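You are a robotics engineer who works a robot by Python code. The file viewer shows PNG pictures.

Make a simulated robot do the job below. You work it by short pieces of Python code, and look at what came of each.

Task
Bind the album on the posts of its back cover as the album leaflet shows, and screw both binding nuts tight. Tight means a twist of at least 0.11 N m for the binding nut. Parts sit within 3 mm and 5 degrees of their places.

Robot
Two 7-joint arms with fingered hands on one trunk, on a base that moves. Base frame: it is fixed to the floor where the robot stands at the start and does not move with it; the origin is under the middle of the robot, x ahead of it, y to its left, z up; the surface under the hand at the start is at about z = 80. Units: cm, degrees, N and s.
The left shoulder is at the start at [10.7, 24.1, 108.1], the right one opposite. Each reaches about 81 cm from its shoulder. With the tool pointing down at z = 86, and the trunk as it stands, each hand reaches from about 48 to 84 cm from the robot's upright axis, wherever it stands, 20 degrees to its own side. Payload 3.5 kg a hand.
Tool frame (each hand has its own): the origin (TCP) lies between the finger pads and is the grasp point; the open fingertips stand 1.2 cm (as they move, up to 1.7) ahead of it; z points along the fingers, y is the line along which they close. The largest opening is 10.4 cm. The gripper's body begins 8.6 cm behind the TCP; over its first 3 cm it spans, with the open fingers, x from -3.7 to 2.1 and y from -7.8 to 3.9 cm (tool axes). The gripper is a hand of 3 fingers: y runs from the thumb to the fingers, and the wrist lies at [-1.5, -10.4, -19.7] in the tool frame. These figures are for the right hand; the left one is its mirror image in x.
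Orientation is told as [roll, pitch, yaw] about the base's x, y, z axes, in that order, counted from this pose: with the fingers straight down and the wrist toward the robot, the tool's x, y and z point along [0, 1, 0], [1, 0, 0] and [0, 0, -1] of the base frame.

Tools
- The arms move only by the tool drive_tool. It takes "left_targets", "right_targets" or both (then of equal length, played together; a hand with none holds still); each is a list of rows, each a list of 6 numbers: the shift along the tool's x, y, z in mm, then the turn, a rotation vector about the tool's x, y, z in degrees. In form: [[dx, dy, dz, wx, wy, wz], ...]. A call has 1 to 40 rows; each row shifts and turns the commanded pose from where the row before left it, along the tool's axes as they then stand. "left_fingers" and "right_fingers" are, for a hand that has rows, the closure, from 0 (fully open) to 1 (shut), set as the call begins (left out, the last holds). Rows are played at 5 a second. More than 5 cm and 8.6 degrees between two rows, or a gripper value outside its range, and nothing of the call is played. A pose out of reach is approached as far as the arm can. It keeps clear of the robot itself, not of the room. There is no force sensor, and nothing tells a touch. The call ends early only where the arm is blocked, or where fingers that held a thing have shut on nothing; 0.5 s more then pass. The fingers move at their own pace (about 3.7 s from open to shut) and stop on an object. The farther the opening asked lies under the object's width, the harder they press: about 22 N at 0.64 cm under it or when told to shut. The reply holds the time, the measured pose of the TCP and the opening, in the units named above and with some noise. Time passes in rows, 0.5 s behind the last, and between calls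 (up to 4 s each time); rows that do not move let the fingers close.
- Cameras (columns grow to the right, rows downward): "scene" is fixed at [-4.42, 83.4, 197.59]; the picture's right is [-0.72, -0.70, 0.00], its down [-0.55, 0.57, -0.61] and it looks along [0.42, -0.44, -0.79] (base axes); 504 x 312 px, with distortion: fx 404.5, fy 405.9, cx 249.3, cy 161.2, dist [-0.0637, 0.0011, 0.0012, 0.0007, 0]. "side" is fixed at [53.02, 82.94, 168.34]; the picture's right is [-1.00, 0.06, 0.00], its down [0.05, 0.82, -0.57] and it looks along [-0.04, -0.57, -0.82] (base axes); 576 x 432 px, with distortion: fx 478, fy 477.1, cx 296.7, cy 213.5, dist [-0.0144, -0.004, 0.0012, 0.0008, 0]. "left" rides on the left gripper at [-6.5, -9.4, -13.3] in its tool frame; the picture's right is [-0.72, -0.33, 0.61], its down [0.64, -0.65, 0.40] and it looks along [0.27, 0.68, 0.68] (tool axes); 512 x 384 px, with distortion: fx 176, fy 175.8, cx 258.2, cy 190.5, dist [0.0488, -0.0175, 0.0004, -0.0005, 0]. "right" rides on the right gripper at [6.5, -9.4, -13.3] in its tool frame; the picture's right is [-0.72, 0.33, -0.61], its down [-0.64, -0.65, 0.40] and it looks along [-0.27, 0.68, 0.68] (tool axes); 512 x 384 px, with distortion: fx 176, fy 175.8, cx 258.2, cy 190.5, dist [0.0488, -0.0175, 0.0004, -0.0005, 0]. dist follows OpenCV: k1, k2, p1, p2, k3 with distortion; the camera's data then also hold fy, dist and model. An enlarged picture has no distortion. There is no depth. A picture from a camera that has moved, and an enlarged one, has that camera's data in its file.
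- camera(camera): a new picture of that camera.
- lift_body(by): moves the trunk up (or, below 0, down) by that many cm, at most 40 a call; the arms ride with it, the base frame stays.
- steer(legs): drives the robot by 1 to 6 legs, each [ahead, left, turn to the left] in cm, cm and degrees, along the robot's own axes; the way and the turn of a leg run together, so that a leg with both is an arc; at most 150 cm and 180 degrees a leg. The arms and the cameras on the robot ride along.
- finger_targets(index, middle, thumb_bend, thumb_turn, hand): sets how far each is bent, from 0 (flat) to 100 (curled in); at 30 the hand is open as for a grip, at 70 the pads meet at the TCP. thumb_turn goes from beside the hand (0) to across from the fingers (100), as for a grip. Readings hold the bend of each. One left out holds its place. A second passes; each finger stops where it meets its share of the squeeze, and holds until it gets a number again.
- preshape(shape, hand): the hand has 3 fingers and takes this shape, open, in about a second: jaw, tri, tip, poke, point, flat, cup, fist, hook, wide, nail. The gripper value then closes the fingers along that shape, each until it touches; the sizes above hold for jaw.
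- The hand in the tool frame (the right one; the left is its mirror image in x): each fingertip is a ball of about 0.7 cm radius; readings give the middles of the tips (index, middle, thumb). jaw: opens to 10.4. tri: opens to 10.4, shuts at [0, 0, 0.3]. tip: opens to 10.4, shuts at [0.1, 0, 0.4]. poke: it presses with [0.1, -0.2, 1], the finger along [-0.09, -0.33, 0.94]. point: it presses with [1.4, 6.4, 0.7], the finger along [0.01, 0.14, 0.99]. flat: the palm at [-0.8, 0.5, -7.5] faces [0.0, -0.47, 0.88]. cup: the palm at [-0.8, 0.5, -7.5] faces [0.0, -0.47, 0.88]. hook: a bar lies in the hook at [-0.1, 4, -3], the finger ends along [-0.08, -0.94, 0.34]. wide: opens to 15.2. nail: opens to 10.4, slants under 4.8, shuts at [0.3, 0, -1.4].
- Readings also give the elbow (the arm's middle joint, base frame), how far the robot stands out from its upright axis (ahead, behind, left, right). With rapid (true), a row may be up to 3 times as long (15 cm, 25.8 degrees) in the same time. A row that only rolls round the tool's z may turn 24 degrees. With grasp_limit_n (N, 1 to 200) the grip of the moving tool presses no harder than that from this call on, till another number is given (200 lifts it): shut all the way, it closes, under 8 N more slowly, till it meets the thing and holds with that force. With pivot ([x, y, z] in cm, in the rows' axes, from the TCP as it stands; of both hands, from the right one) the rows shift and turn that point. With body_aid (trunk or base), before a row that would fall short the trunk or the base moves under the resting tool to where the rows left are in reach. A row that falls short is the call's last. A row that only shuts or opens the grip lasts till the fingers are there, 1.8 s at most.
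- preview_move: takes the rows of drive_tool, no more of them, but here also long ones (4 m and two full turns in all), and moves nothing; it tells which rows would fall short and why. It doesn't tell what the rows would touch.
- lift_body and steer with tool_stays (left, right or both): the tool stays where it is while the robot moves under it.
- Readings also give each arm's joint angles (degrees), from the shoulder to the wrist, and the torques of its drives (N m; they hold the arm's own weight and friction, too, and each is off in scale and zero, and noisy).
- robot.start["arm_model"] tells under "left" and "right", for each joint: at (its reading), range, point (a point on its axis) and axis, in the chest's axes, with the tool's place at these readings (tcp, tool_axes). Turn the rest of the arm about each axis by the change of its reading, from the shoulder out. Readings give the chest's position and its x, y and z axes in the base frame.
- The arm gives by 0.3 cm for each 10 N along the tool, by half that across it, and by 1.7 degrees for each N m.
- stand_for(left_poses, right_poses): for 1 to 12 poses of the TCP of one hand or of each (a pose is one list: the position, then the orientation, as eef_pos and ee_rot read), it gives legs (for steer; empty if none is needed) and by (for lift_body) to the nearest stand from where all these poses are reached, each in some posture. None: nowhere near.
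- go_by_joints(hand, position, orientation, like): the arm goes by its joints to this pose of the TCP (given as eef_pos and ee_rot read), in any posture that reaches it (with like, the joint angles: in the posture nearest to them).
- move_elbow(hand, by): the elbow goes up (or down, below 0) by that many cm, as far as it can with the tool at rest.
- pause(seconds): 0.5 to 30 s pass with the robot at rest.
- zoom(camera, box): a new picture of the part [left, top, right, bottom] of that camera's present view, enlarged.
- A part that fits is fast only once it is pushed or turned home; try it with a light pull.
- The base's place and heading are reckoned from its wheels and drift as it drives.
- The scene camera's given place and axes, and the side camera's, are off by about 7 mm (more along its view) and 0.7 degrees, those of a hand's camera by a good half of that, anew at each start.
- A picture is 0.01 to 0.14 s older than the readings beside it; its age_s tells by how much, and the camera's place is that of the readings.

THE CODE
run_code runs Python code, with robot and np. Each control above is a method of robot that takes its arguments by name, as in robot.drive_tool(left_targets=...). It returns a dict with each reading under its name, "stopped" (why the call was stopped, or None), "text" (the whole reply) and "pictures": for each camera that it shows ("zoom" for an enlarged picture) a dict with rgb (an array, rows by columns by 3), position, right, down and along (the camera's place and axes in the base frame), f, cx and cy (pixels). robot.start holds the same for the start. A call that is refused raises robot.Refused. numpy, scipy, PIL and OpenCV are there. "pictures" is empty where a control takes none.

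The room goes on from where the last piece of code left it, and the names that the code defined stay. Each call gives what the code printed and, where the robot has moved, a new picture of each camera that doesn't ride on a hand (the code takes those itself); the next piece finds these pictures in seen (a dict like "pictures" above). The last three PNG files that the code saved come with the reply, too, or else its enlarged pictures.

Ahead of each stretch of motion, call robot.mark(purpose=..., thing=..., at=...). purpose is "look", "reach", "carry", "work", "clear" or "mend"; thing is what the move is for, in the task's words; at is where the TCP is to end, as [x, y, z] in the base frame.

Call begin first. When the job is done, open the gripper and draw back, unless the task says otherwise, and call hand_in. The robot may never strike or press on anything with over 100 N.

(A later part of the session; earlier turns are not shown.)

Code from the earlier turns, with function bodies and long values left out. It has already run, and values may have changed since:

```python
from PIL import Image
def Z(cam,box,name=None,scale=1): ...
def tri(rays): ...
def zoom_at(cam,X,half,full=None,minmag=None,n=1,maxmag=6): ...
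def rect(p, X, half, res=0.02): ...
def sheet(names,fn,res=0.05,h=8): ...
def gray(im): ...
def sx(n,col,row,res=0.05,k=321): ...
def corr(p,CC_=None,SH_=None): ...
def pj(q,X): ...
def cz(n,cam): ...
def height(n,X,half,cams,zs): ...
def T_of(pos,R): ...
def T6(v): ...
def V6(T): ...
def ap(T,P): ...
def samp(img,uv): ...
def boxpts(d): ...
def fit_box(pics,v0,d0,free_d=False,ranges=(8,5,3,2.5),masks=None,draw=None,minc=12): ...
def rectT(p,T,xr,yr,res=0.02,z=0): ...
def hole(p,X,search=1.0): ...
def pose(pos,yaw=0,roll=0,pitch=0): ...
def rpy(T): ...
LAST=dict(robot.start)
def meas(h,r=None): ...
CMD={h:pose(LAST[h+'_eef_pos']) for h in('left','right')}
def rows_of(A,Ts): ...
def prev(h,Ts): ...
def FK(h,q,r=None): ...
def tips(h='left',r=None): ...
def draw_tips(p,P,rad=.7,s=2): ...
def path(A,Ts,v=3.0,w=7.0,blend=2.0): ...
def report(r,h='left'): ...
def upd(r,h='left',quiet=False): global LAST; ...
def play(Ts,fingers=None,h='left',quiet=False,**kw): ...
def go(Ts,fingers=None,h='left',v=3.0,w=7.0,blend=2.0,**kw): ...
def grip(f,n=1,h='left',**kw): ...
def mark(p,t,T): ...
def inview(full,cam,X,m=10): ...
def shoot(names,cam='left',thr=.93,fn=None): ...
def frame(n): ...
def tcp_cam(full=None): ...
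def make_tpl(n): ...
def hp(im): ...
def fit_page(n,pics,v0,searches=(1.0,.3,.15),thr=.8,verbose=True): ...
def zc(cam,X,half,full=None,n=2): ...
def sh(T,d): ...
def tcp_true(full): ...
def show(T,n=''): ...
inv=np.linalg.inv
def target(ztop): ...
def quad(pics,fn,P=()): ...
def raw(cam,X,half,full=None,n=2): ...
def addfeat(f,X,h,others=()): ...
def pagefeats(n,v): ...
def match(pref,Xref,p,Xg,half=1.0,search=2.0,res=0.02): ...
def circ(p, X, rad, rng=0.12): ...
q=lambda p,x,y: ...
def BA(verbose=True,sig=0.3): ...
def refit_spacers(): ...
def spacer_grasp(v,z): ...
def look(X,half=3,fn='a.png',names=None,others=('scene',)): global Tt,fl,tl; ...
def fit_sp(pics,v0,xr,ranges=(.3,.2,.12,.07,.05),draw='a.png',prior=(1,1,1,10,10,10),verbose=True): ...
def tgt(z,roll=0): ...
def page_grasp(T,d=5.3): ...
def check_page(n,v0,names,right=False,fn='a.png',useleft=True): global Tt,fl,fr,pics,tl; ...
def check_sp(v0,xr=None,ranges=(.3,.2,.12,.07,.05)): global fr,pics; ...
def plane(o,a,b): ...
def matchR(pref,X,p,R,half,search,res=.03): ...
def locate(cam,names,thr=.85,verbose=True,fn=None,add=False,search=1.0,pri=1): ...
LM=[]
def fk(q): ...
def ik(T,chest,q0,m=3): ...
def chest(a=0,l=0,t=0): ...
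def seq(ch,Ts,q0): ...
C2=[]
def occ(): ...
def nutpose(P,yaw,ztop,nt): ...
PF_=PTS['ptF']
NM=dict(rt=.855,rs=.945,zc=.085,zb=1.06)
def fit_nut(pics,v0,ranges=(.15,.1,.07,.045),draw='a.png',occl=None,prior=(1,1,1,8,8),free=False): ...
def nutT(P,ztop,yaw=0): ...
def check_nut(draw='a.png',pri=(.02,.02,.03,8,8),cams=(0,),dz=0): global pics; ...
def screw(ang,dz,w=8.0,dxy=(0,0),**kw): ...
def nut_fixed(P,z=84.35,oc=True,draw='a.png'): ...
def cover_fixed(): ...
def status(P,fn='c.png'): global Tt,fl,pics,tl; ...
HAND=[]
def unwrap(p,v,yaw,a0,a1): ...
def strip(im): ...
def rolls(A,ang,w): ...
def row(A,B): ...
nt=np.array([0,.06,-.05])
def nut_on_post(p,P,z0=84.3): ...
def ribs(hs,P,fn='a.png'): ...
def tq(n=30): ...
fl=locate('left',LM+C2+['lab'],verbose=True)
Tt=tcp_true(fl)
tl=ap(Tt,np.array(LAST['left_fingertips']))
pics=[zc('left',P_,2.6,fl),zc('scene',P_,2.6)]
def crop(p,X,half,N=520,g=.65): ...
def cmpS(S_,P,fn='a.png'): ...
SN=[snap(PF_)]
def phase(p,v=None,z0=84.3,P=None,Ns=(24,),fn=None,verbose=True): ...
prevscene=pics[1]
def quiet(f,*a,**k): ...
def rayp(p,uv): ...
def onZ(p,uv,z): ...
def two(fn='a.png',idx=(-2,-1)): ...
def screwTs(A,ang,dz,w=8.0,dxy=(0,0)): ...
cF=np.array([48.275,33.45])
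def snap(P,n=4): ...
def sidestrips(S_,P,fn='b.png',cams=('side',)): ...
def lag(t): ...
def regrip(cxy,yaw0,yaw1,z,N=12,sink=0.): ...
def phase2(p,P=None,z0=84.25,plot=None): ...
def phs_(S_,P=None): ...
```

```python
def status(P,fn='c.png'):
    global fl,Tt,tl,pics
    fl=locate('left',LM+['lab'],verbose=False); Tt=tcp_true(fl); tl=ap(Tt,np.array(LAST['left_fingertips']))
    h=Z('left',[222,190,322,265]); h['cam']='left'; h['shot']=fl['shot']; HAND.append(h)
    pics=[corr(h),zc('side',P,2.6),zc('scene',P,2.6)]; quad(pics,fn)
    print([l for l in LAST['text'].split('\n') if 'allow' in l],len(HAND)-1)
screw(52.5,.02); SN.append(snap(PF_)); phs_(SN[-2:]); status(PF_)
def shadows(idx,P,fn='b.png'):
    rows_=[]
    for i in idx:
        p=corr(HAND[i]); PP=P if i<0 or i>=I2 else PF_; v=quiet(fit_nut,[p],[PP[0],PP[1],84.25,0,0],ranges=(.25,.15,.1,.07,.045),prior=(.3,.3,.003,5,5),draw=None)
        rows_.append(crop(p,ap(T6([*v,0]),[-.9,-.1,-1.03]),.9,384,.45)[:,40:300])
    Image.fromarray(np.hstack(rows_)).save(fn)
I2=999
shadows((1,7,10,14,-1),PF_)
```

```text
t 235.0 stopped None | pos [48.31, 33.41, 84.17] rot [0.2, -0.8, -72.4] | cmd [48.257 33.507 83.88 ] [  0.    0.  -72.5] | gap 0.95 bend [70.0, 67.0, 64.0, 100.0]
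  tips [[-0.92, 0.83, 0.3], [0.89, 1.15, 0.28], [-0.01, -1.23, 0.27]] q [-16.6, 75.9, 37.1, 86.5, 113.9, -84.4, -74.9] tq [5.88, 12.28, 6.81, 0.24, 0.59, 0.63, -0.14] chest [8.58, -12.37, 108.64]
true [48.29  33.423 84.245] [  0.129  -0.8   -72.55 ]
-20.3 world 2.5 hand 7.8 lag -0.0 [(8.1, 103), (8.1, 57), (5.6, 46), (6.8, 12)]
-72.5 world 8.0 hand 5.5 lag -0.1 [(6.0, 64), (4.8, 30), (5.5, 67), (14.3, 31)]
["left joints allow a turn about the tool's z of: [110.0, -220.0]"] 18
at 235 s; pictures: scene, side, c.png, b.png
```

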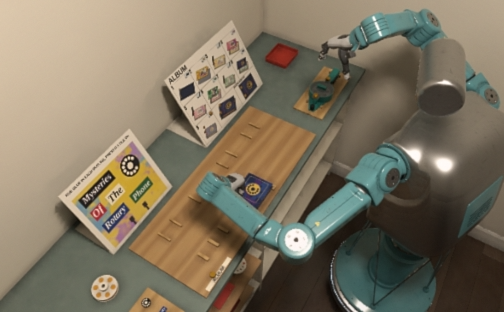

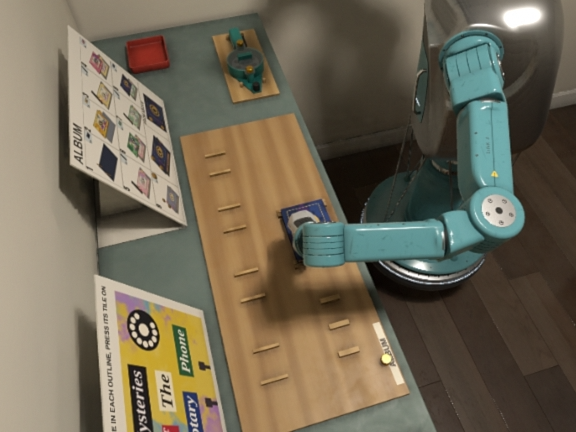

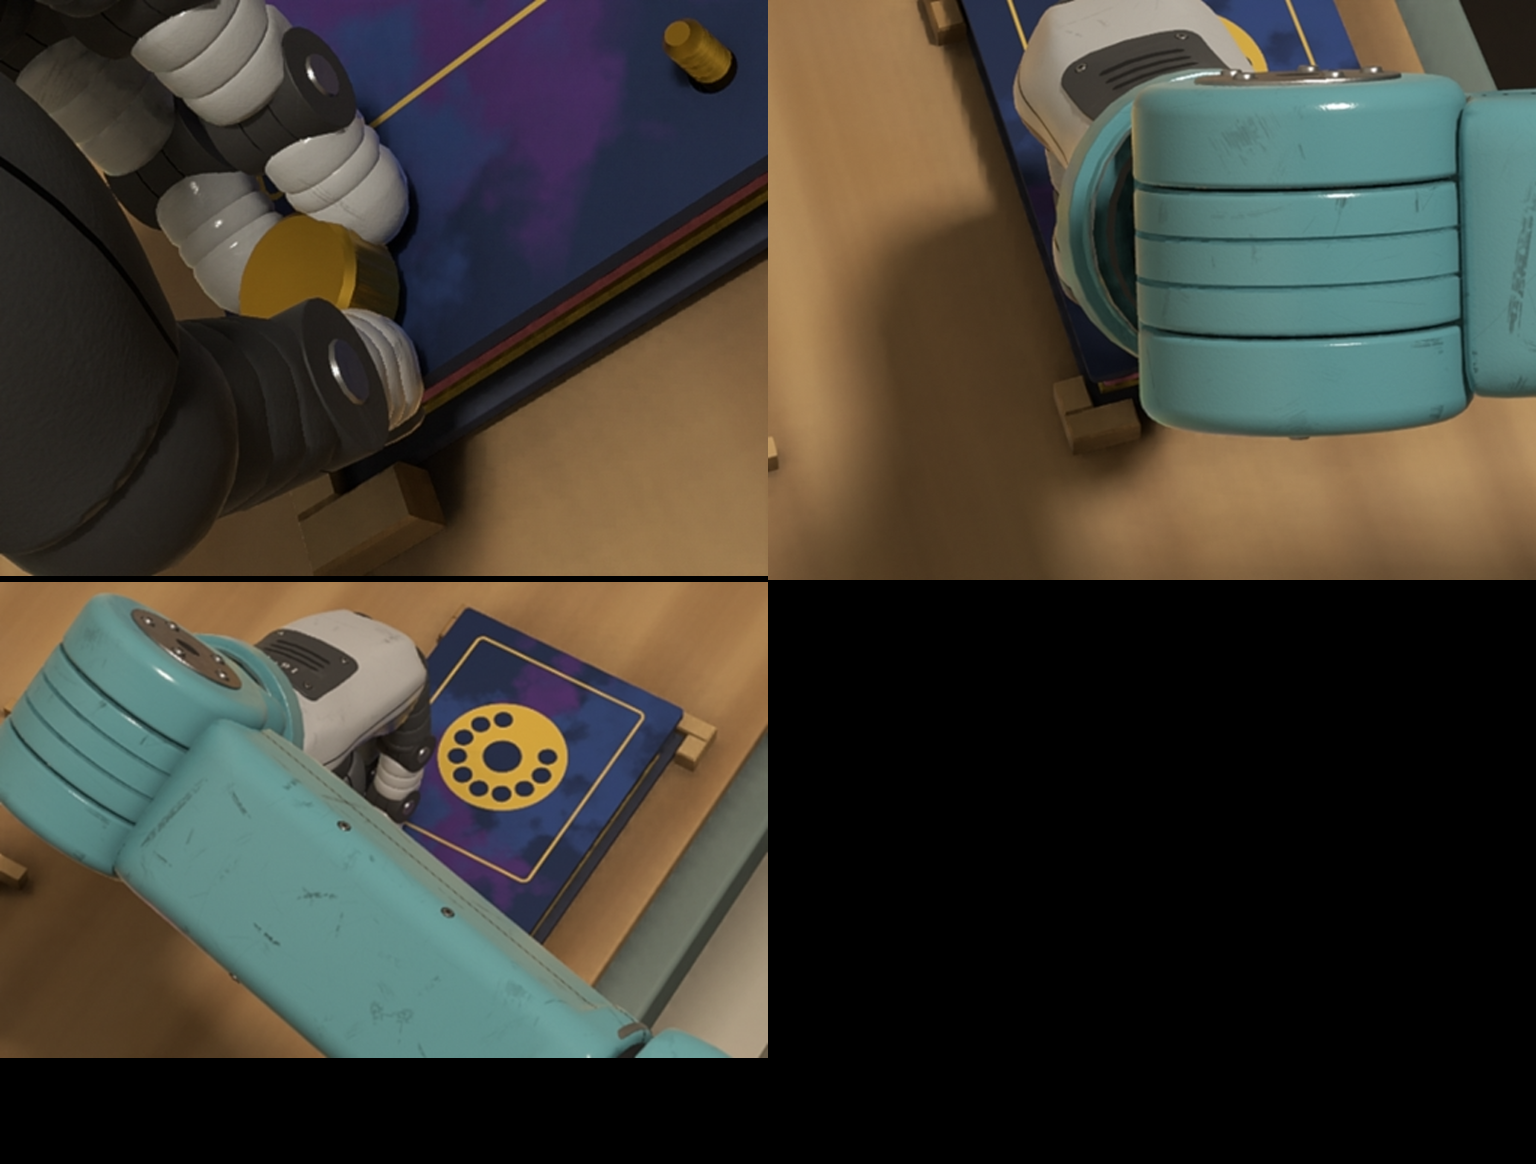

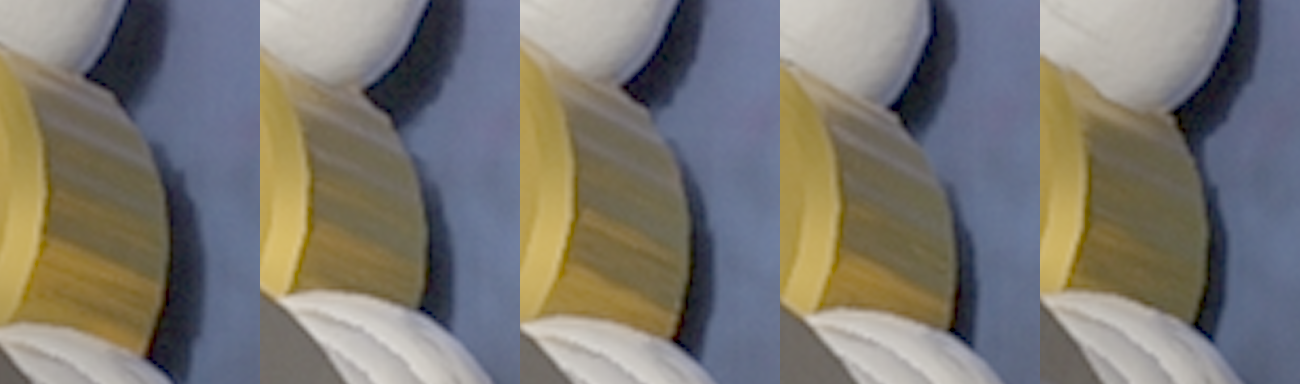

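```python
screw(97.5,.04,grasp_limit_n=18); SN.append(snap(PF_)); phs_(SN[-2:]); status(PF_); cmpS([SN[11],SN[-1]],PF_)
```

```text
t 238.2 stopped None | pos [48.49, 33.6, 84.14] rot [0.3, 0.1, -169.8] | cmd [48.334 33.46  83.84 ] [   0.    0. -170.] | gap 1.03 bend [68.0, 67.0, 64.0, 100.0]
  tips [[-0.93, 0.85, 0.43], [0.88, 1.25, 0.43], [-0.01, -1.23, 0.27]] q [-41.5, 118.7, 24.9, 72.9, 127.4, -99.9, -165.7] tq [11.33, 7.23, 5.66, -1.36, 1.19, 0.03, -0.2] chest [8.58, -12.33, 108.64]
true [48.362 33.381 84.225] [   0.367    0.026 -170.079]
-72.5 world 8.0 hand 5.5 lag -0.1 [(6.0, 64), (4.8, 30), (5.5, 67), (14.3, 31)]
-170.1 world 0.5 hand 5.6 lag -0.4 [(5.8, 108), (5.6, 96), (5.3, 77), (10.8, 44)]
["left joints allow a turn about the tool's z of: [10.0, -250.0]"] 19
at 238 s; pictures: scene, side, c.png, a.png
```

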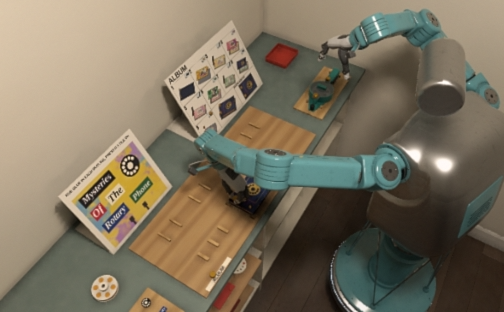

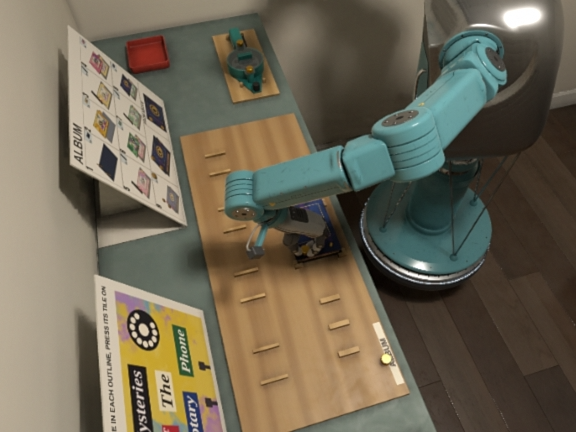

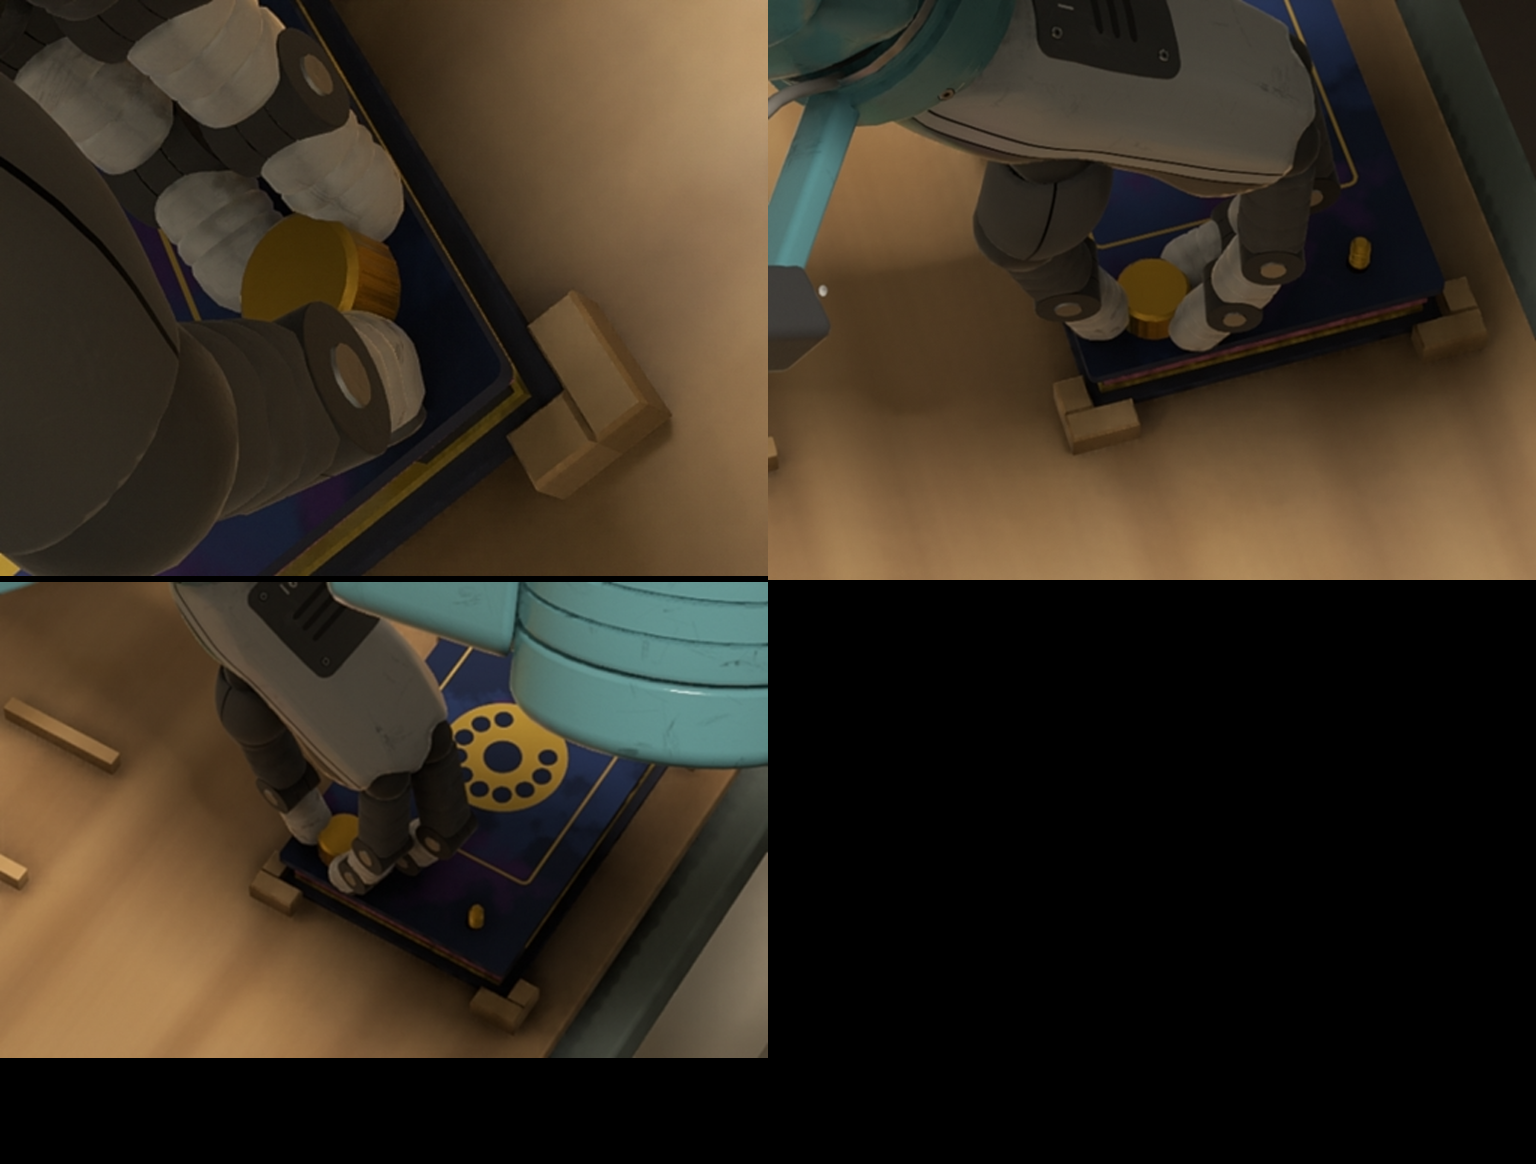

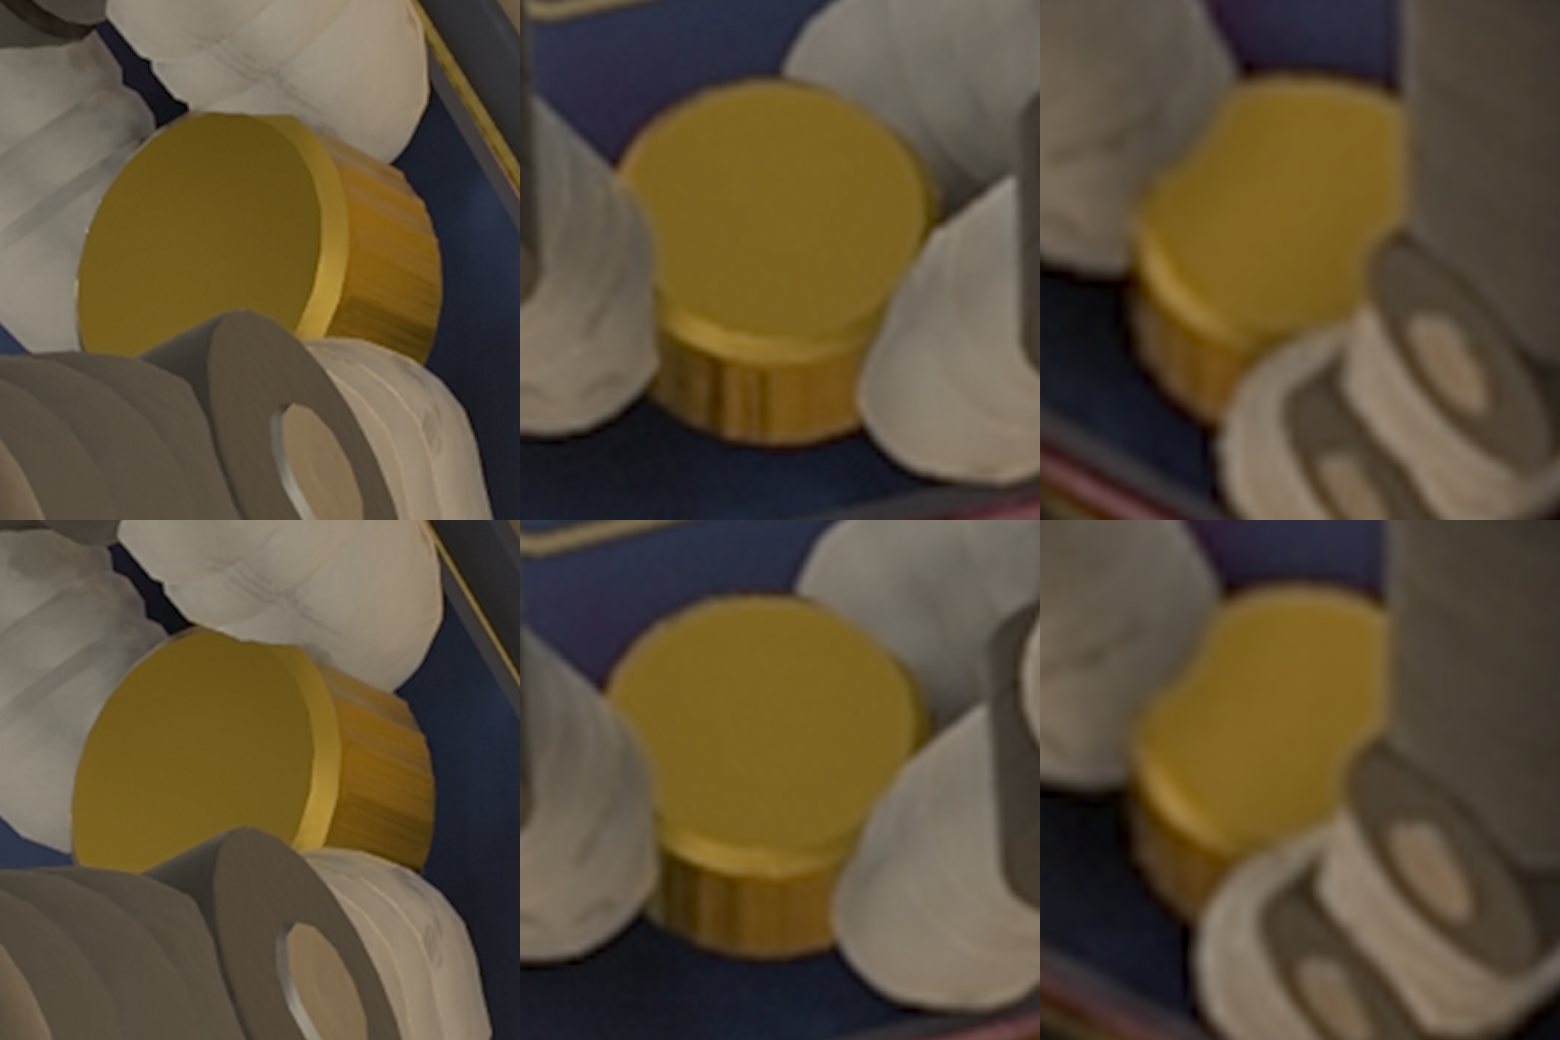

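```python
cF=np.array([48.21,33.44])
def back(cxy,yaw0,yaw1,z):
    A0=nutpose(cxy,yaw0,z+.05+.1,nt); A1=nutpose(cxy,yaw1,z+.05,nt); A0[:2,3]=A1[:2,3]
    mark('reach','binding nut',A1); B=sh(CMD['left'],[0,0,max(0,z-.08-CMD['left'][2,3])])
    play([B]*3+[A0]+rolls(A0,yaw0-yaw1,16),0.68); return A1
A1=back(cF,-170,100,84.0)
fl=locate('left',LM+C2+['lab'],verbose=True); Tt=tcp_true(fl); show(Tt,'true'); tl=ap(Tt,np.array(LAST['left_fingertips']))
P_=np.array([48.33,33.4,83.9])
pics=[zc('left',P_,2.6,fl,n=4),zc('scene',P_,2.6,n=4)]
v=fit_nut(pics[:1],[48.25,33.41,84.2,0,0],ranges=(.25,.15,.1,.07,.045),occl=occ(),prior=(.5,.5,.5,.2,.2));print('in tool',ap(inv(Tt),v[:3]))
Image.fromarray(np.hstack([crop(p,np.array([45.6,32.8,83.3]),5,760) for p in (prevscene,pics[1])])).save('b.png')
```

```text
t 244.5 stopped None | pos [48.43, 33.38, 84.38] rot [-0.4, -0.1, 100.1] | cmd [48.22  33.381 84.1  ] [  0.   0. 100.] | gap 3.24 bend [57.0, 57.0, 58.0, 100.0]
  tips [[-0.79, 2.42, 0.44], [0.93, 2.3, 0.42], [-0.01, -2.49, 0.31]] q [-20.6, 108.1, 16.7, 114.8, 73.7, -96.5, 145.0] tq [6.95, 8.57, 5.49, -1.51, -0.27, -0.38, 0.04] chest [8.62, -12.37, 108.56]
left117 shift [-0.082 -0.006  0.033  0.013 -0.017 -0.016] [('c2_0', 0.1), ('c2_1', 0.1), ('c2_4', 0.0)]
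true [48.185 33.289 84.43 ] [ -0.298  -0.256 100.091]
nut top [48.215 33.413 84.067 -0.114  0.132] bottom [48.212 33.411 82.787] n [141] res [0.17] sd [0.007 0.007 0.013 0.105 0.104]
in tool [-0.049  0.116  0.364]
at 244 s; pictures: scene, side, a.png, b.png
```

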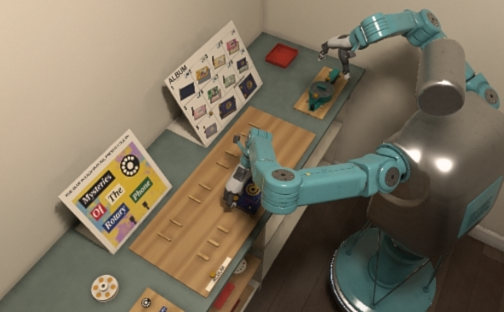

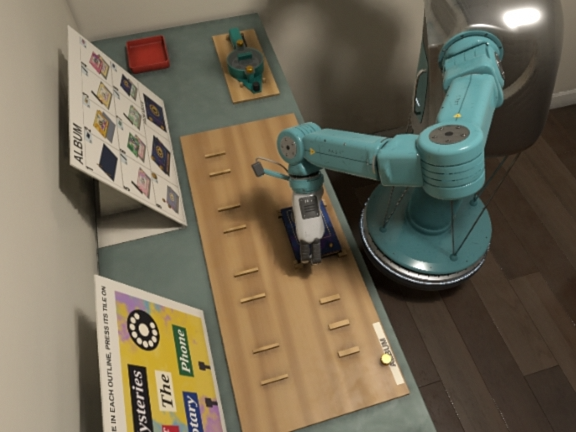

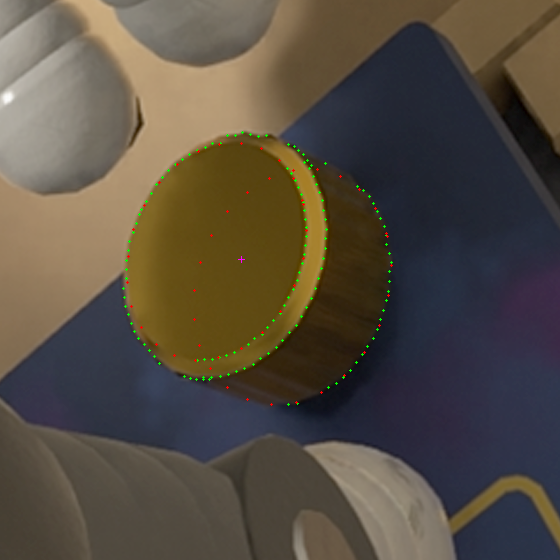

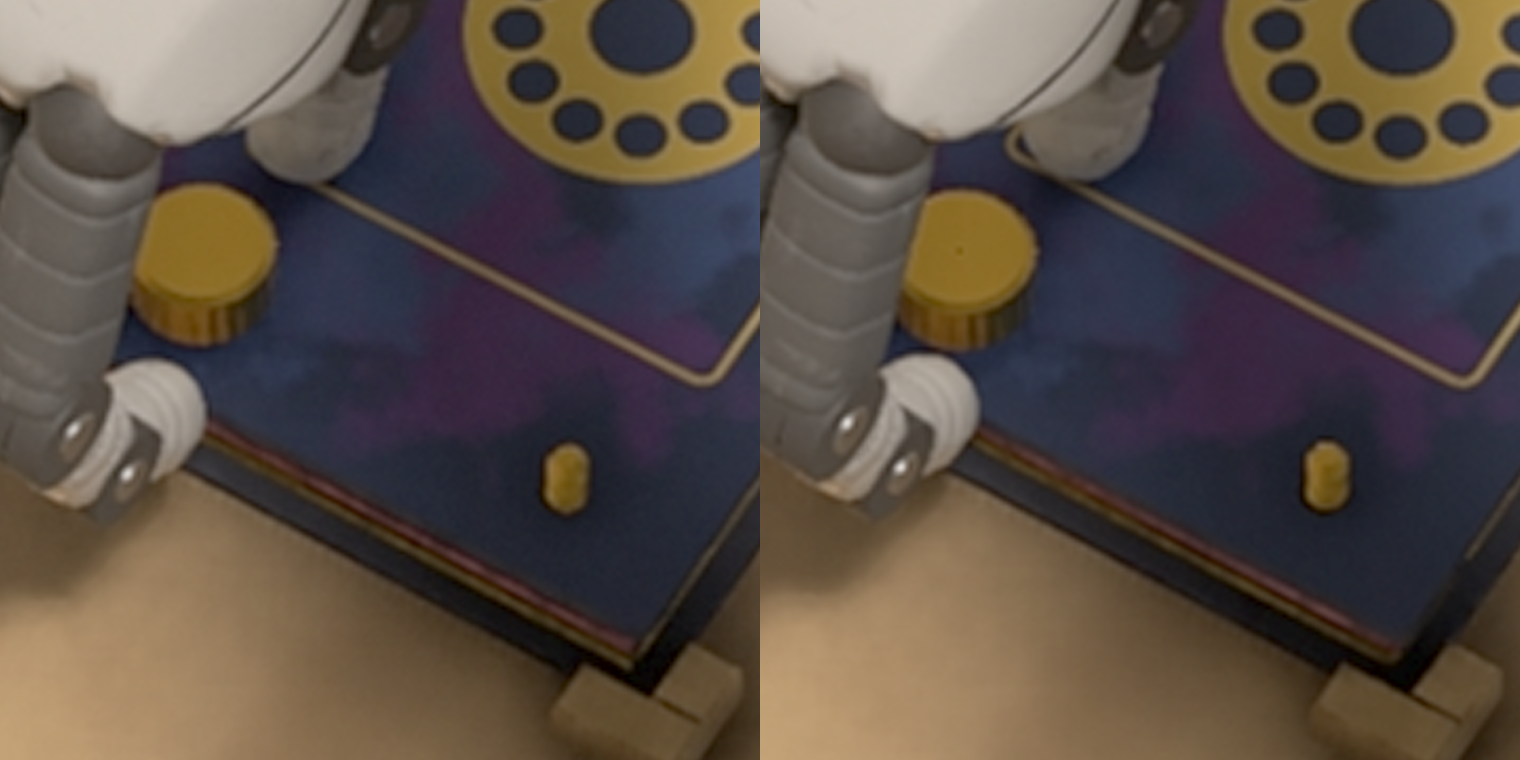

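```python
pics=[zc('left',P_,2.6,fl,n=4),zc('scene',P_,2.6,n=4)]
Image.fromarray(np.hstack([crop(p,np.array([48.25,33.4,83.6]),1.6,760,.5) for p in pics])).save('b.png')
```

```text
at 244 s; pictures: b.png
```

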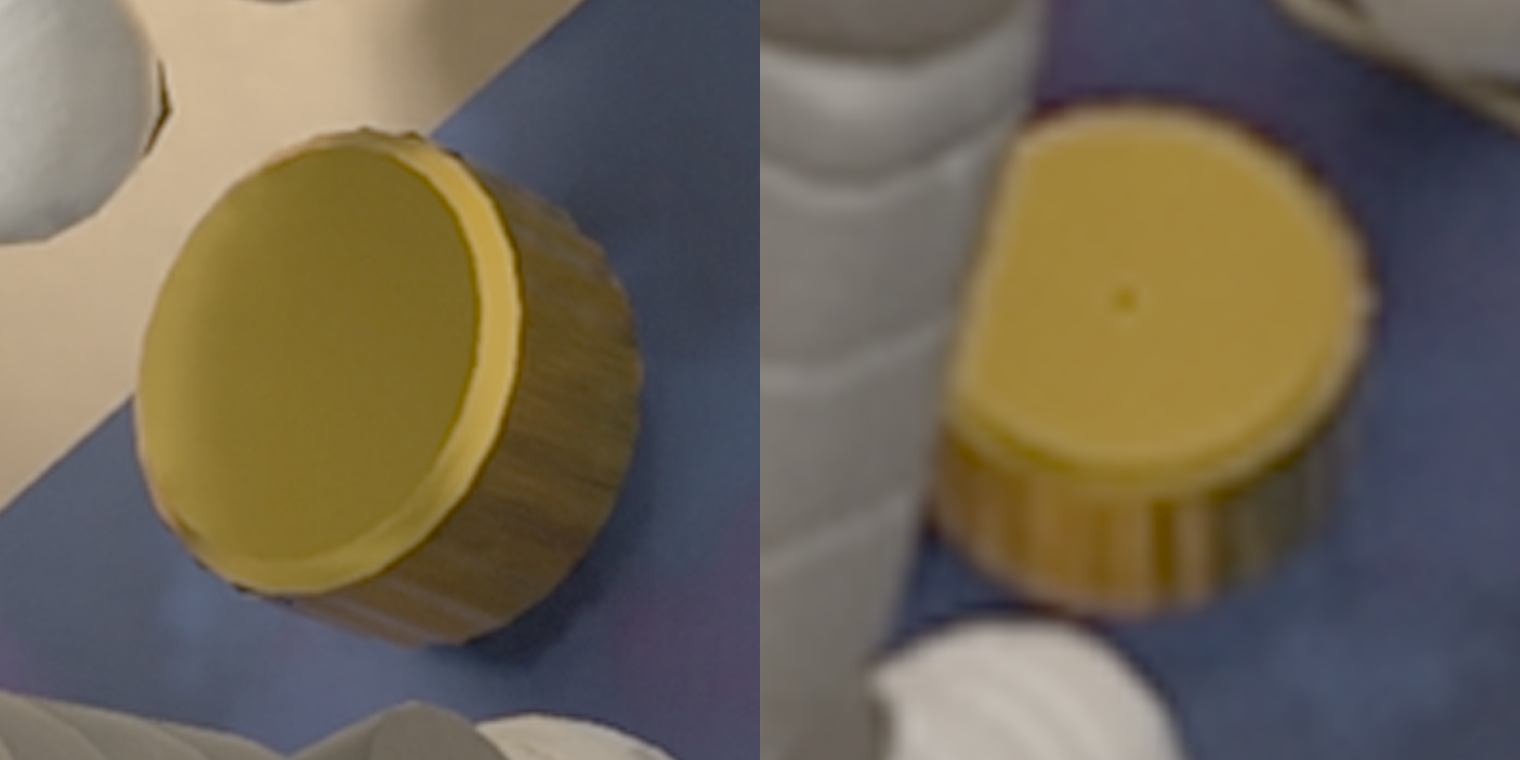

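```python
A1=sh(CMD['left'],[.05,.03,-.25]); mark('work','binding nut',A1)
play([sh(A1,[0,0,.08])]*2+[A1]*3+[sh(A1,[0,0,-.04])],1,grasp_limit_n=16)
SN.append(snap(PF_))
screw(82.5,.06); SN.append(snap(PF_)); phs_(SN[-2:]); cmpS([SN[13],SN[-1]],PF_); status(PF_)
```

```text
t 245.8 stopped None | pos [48.46, 33.45, 84.13] rot [-0.3, -0.1, 100.0] | cmd [48.27  33.411 83.81 ] [  0.   0. 100.] | gap 1.12 bend [67.0, 66.0, 66.0, 100.0]
  tips [[-0.9, 1.13, 0.43], [0.96, 1.23, 0.3], [0.01, -1.26, 0.24]] q [-21.2, 108.3, 16.8, 114.5, 73.6, -96.0, 145.0] tq [7.31, 8.44, 5.34, -1.6, -0.54, -0.52, 0.03] chest [8.63, -12.38, 108.56]
true [48.377 33.276 84.258] [-0.276 -0.176 99.982]
t 248.8 stopped None | pos [48.24, 33.36, 84.03] rot [-0.2, -0.1, 17.1] | cmd [48.203 33.452 83.75 ] [ 0.   0.  17.5] | gap 0.93 bend [68.0, 67.0, 66.0, 100.0]
  tips [[-0.88, 1.03, 0.37], [0.9, 1.25, 0.37], [0.01, -1.26, 0.24]] q [26.7, 122.6, -48.8, 126.1, 44.9, -27.8, 87.6] tq [5.08, 11.53, 5.09, -3.03, -0.67, -0.1, -0.01] chest [8.58, -12.39, 108.61]
true [48.297 33.359 84.052] [-0.144 -0.128 16.954]
100.0 world 0.5 hand 5.5 lag 0.5 [(5.5, 111), (5.3, 94), (5.3, 80), (12.5, 22)]
17.0 world 11.75 hand 9.8 lag 0.0 [(9.3, 100), (10.0, 51), (10.0, 27), (11.8, 26)]
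["left joints allow a turn about the tool's z of: [360.0, -70.0]"] 20
at 249 s; pictures: scene, side, a.png, c.png
```

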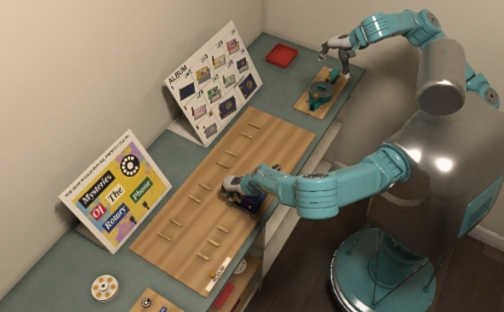

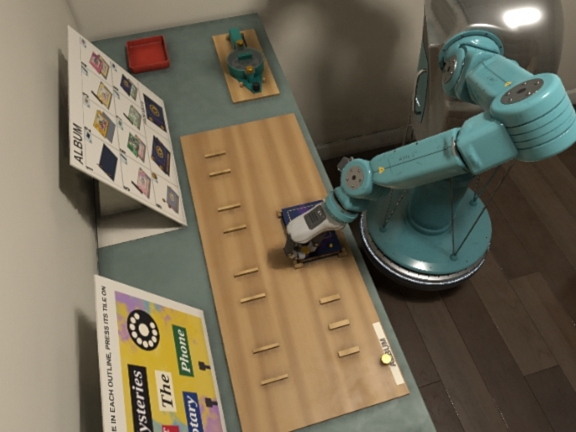

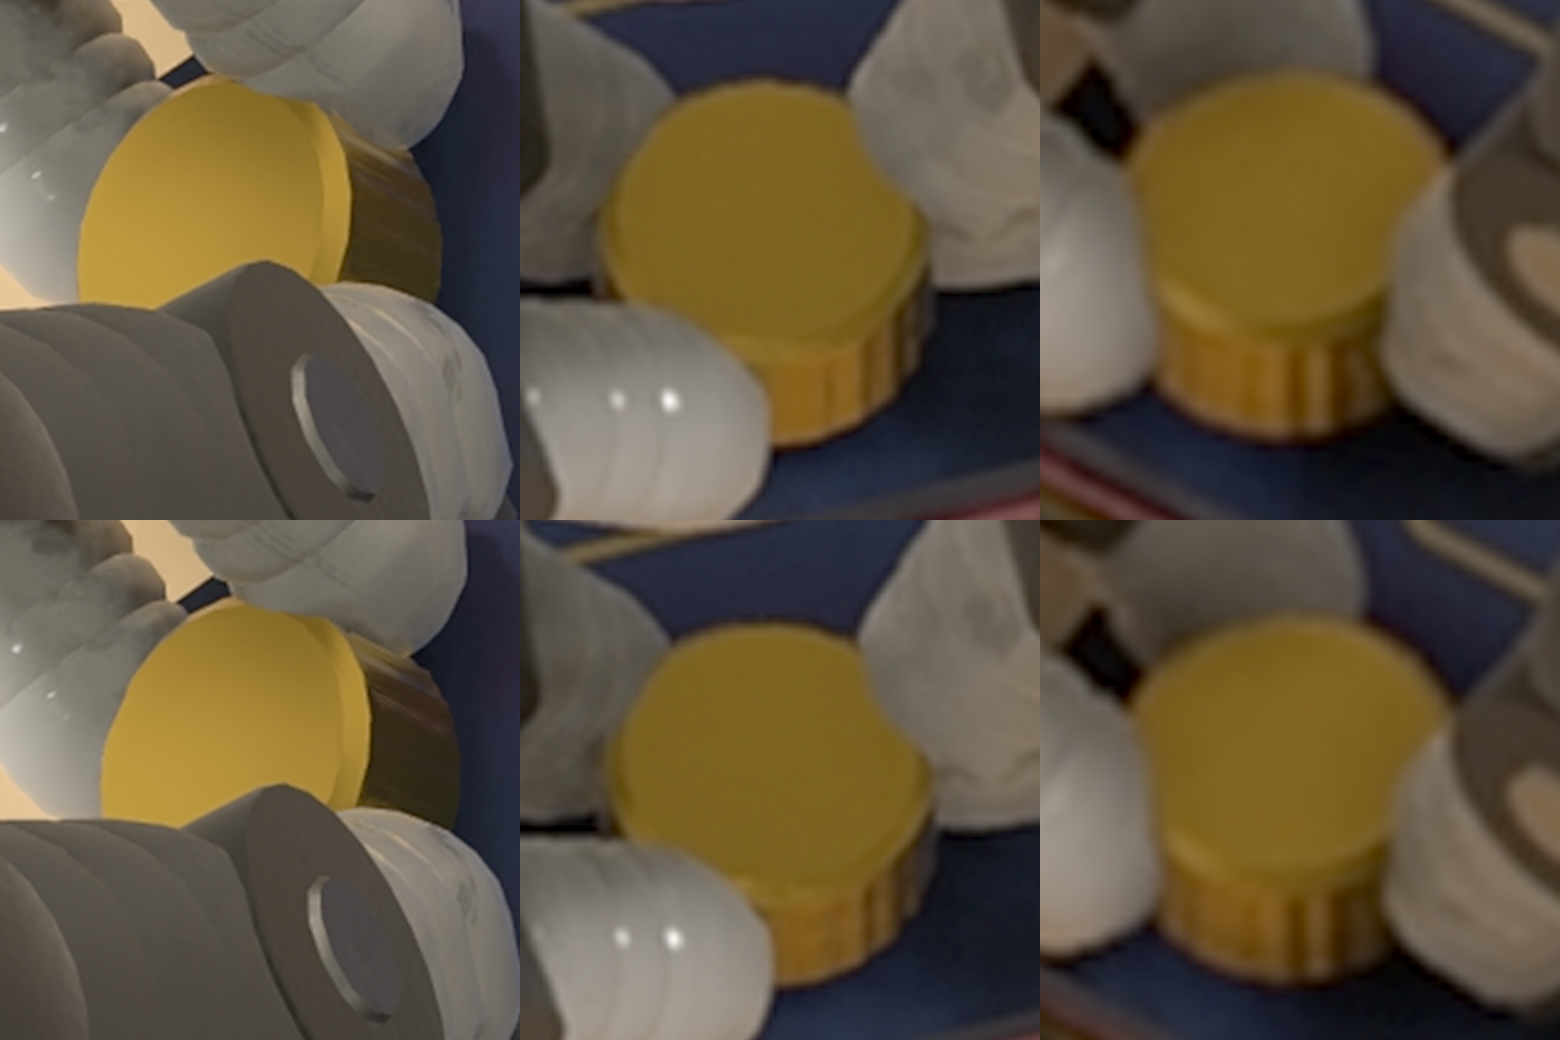

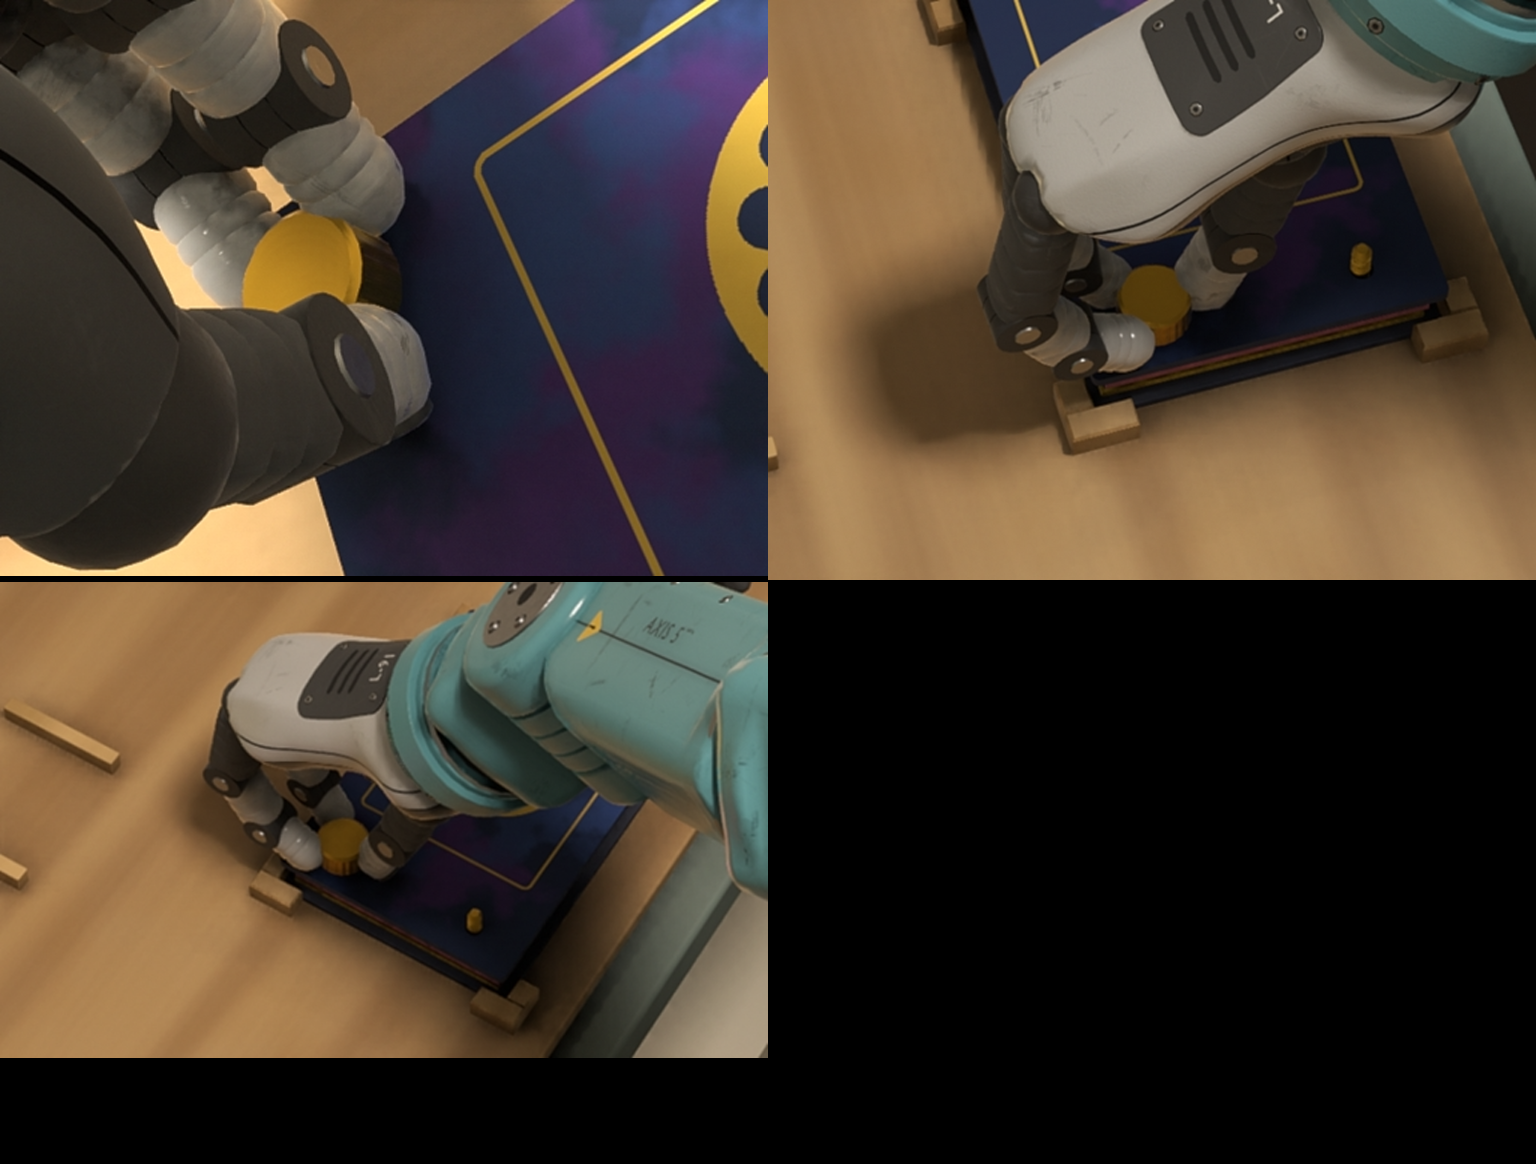

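```python
screw(52.5,.0); SN.append(snap(PF_)); phs_(SN[-2:]); cmpS(SN[-2:],PF_); print([l for l in LAST['text'].split('\n') if 'allow' in l])
```

```text
t 250.6 stopped None | pos [48.28, 33.49, 84.08] rot [-0.1, 0.0, -35.1] | cmd [48.211 33.504 83.75 ] [  0.   0. -35.] | gap 0.94 bend [68.0, 66.0, 66.0, 100.0]
  tips [[-0.88, 1.03, 0.37], [0.9, 1.25, 0.37], [0.04, -1.21, 0.28]] q [3.6, 130.0, -46.8, 105.4, 30.5, 29.5, 66.0] tq [5.94, 11.07, 4.24, -3.84, 0.45, 0.18, -0.09] chest [8.59, -12.37, 108.61]
true [48.177 33.414 84.073] [ -0.259  -0.015 -35.074]
17.0 world 11.75 hand 9.8 lag 0.0 [(9.3, 100), (10.0, 51), (10.0, 27), (11.8, 26)]
-35.1 world 2.5 hand 7.6 lag -0.7 [(7.8, 106), (7.8, 29), (5.8, 34), (8.3, 27)]
["left joints allow a turn about the tool's z of: [360.0, -120.0]"]
at 251 s; pictures: scene, side, a.png
```

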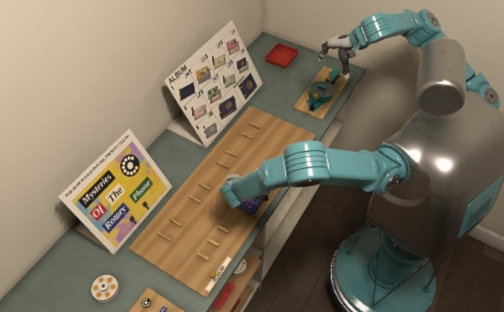

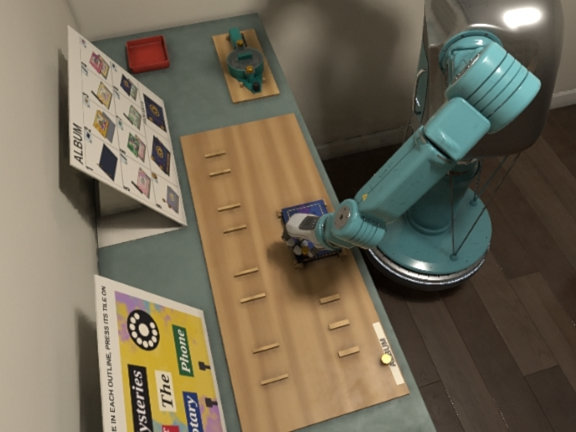

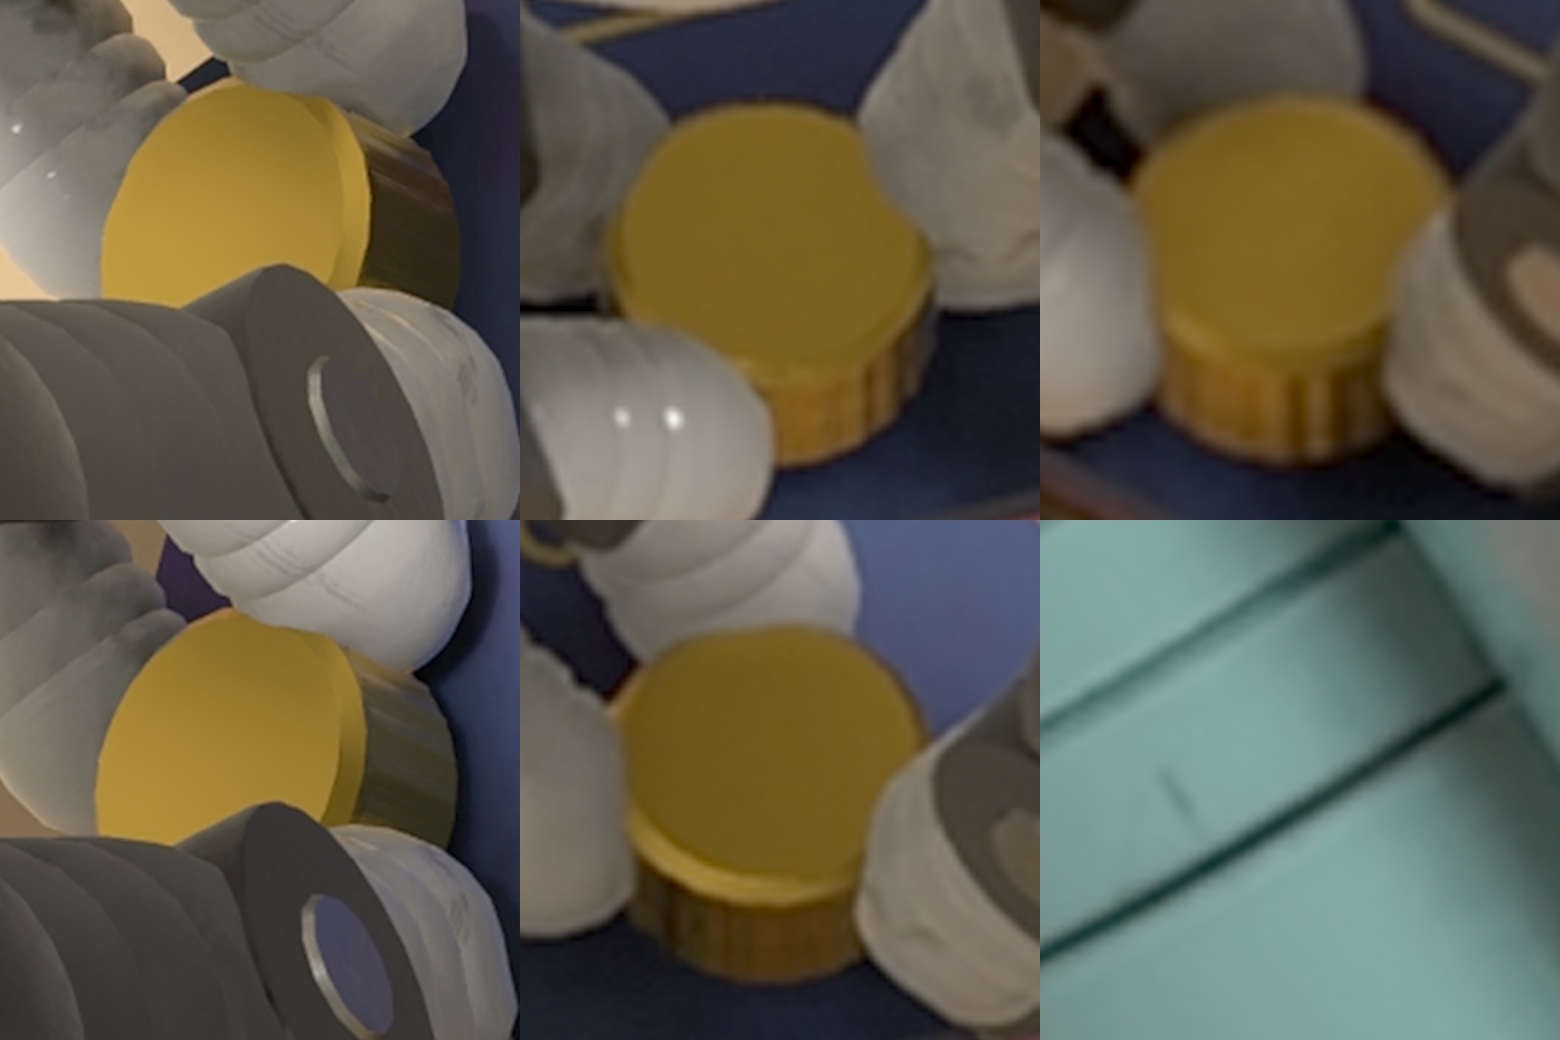

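```python
prev('left',screwTs(CMD['left'],330,0,w=10))
screw(37.5,.01); SN.append(snap(PF_)); phs_(SN[-2:]); status(PF_); shadows((1,10,14,18,-1),PF_)
```

```text
t 252.2 stopped None | pos [48.14, 33.63, 84.15] rot [0.2, -0.5, -72.4] | cmd [48.242 33.527 83.74 ] [  0.    0.  -72.5] | gap 0.97 bend [68.0, 67.0, 66.0, 100.0]
  tips [[-0.88, 1.03, 0.37], [0.9, 1.25, 0.37], [0.12, -1.33, 0.3]] q [-9.5, 125.4, -34.0, 86.8, 11.3, 57.5, 55.2] tq [7.35, 10.75, 3.43, -3.01, 0.47, 0.07, -0.13] chest [8.58, -12.37, 108.62]
true [48.282 33.466 84.082] [  0.089  -0.466 -72.518]
-35.1 world 2.5 hand 7.6 lag -0.7 [(7.8, 106), (7.8, 29), (5.8, 34), (8.3, 27)]
-72.5 world 10.75 hand 8.3 lag -2.6 [(8.3, 99), (8.3, 52), (7.8, 56), (4.8, 34)]
["left joints allow a turn about the tool's z of: [360.0, -160.0]"] 21
at 252 s; pictures: scene, side, c.png, b.png
```

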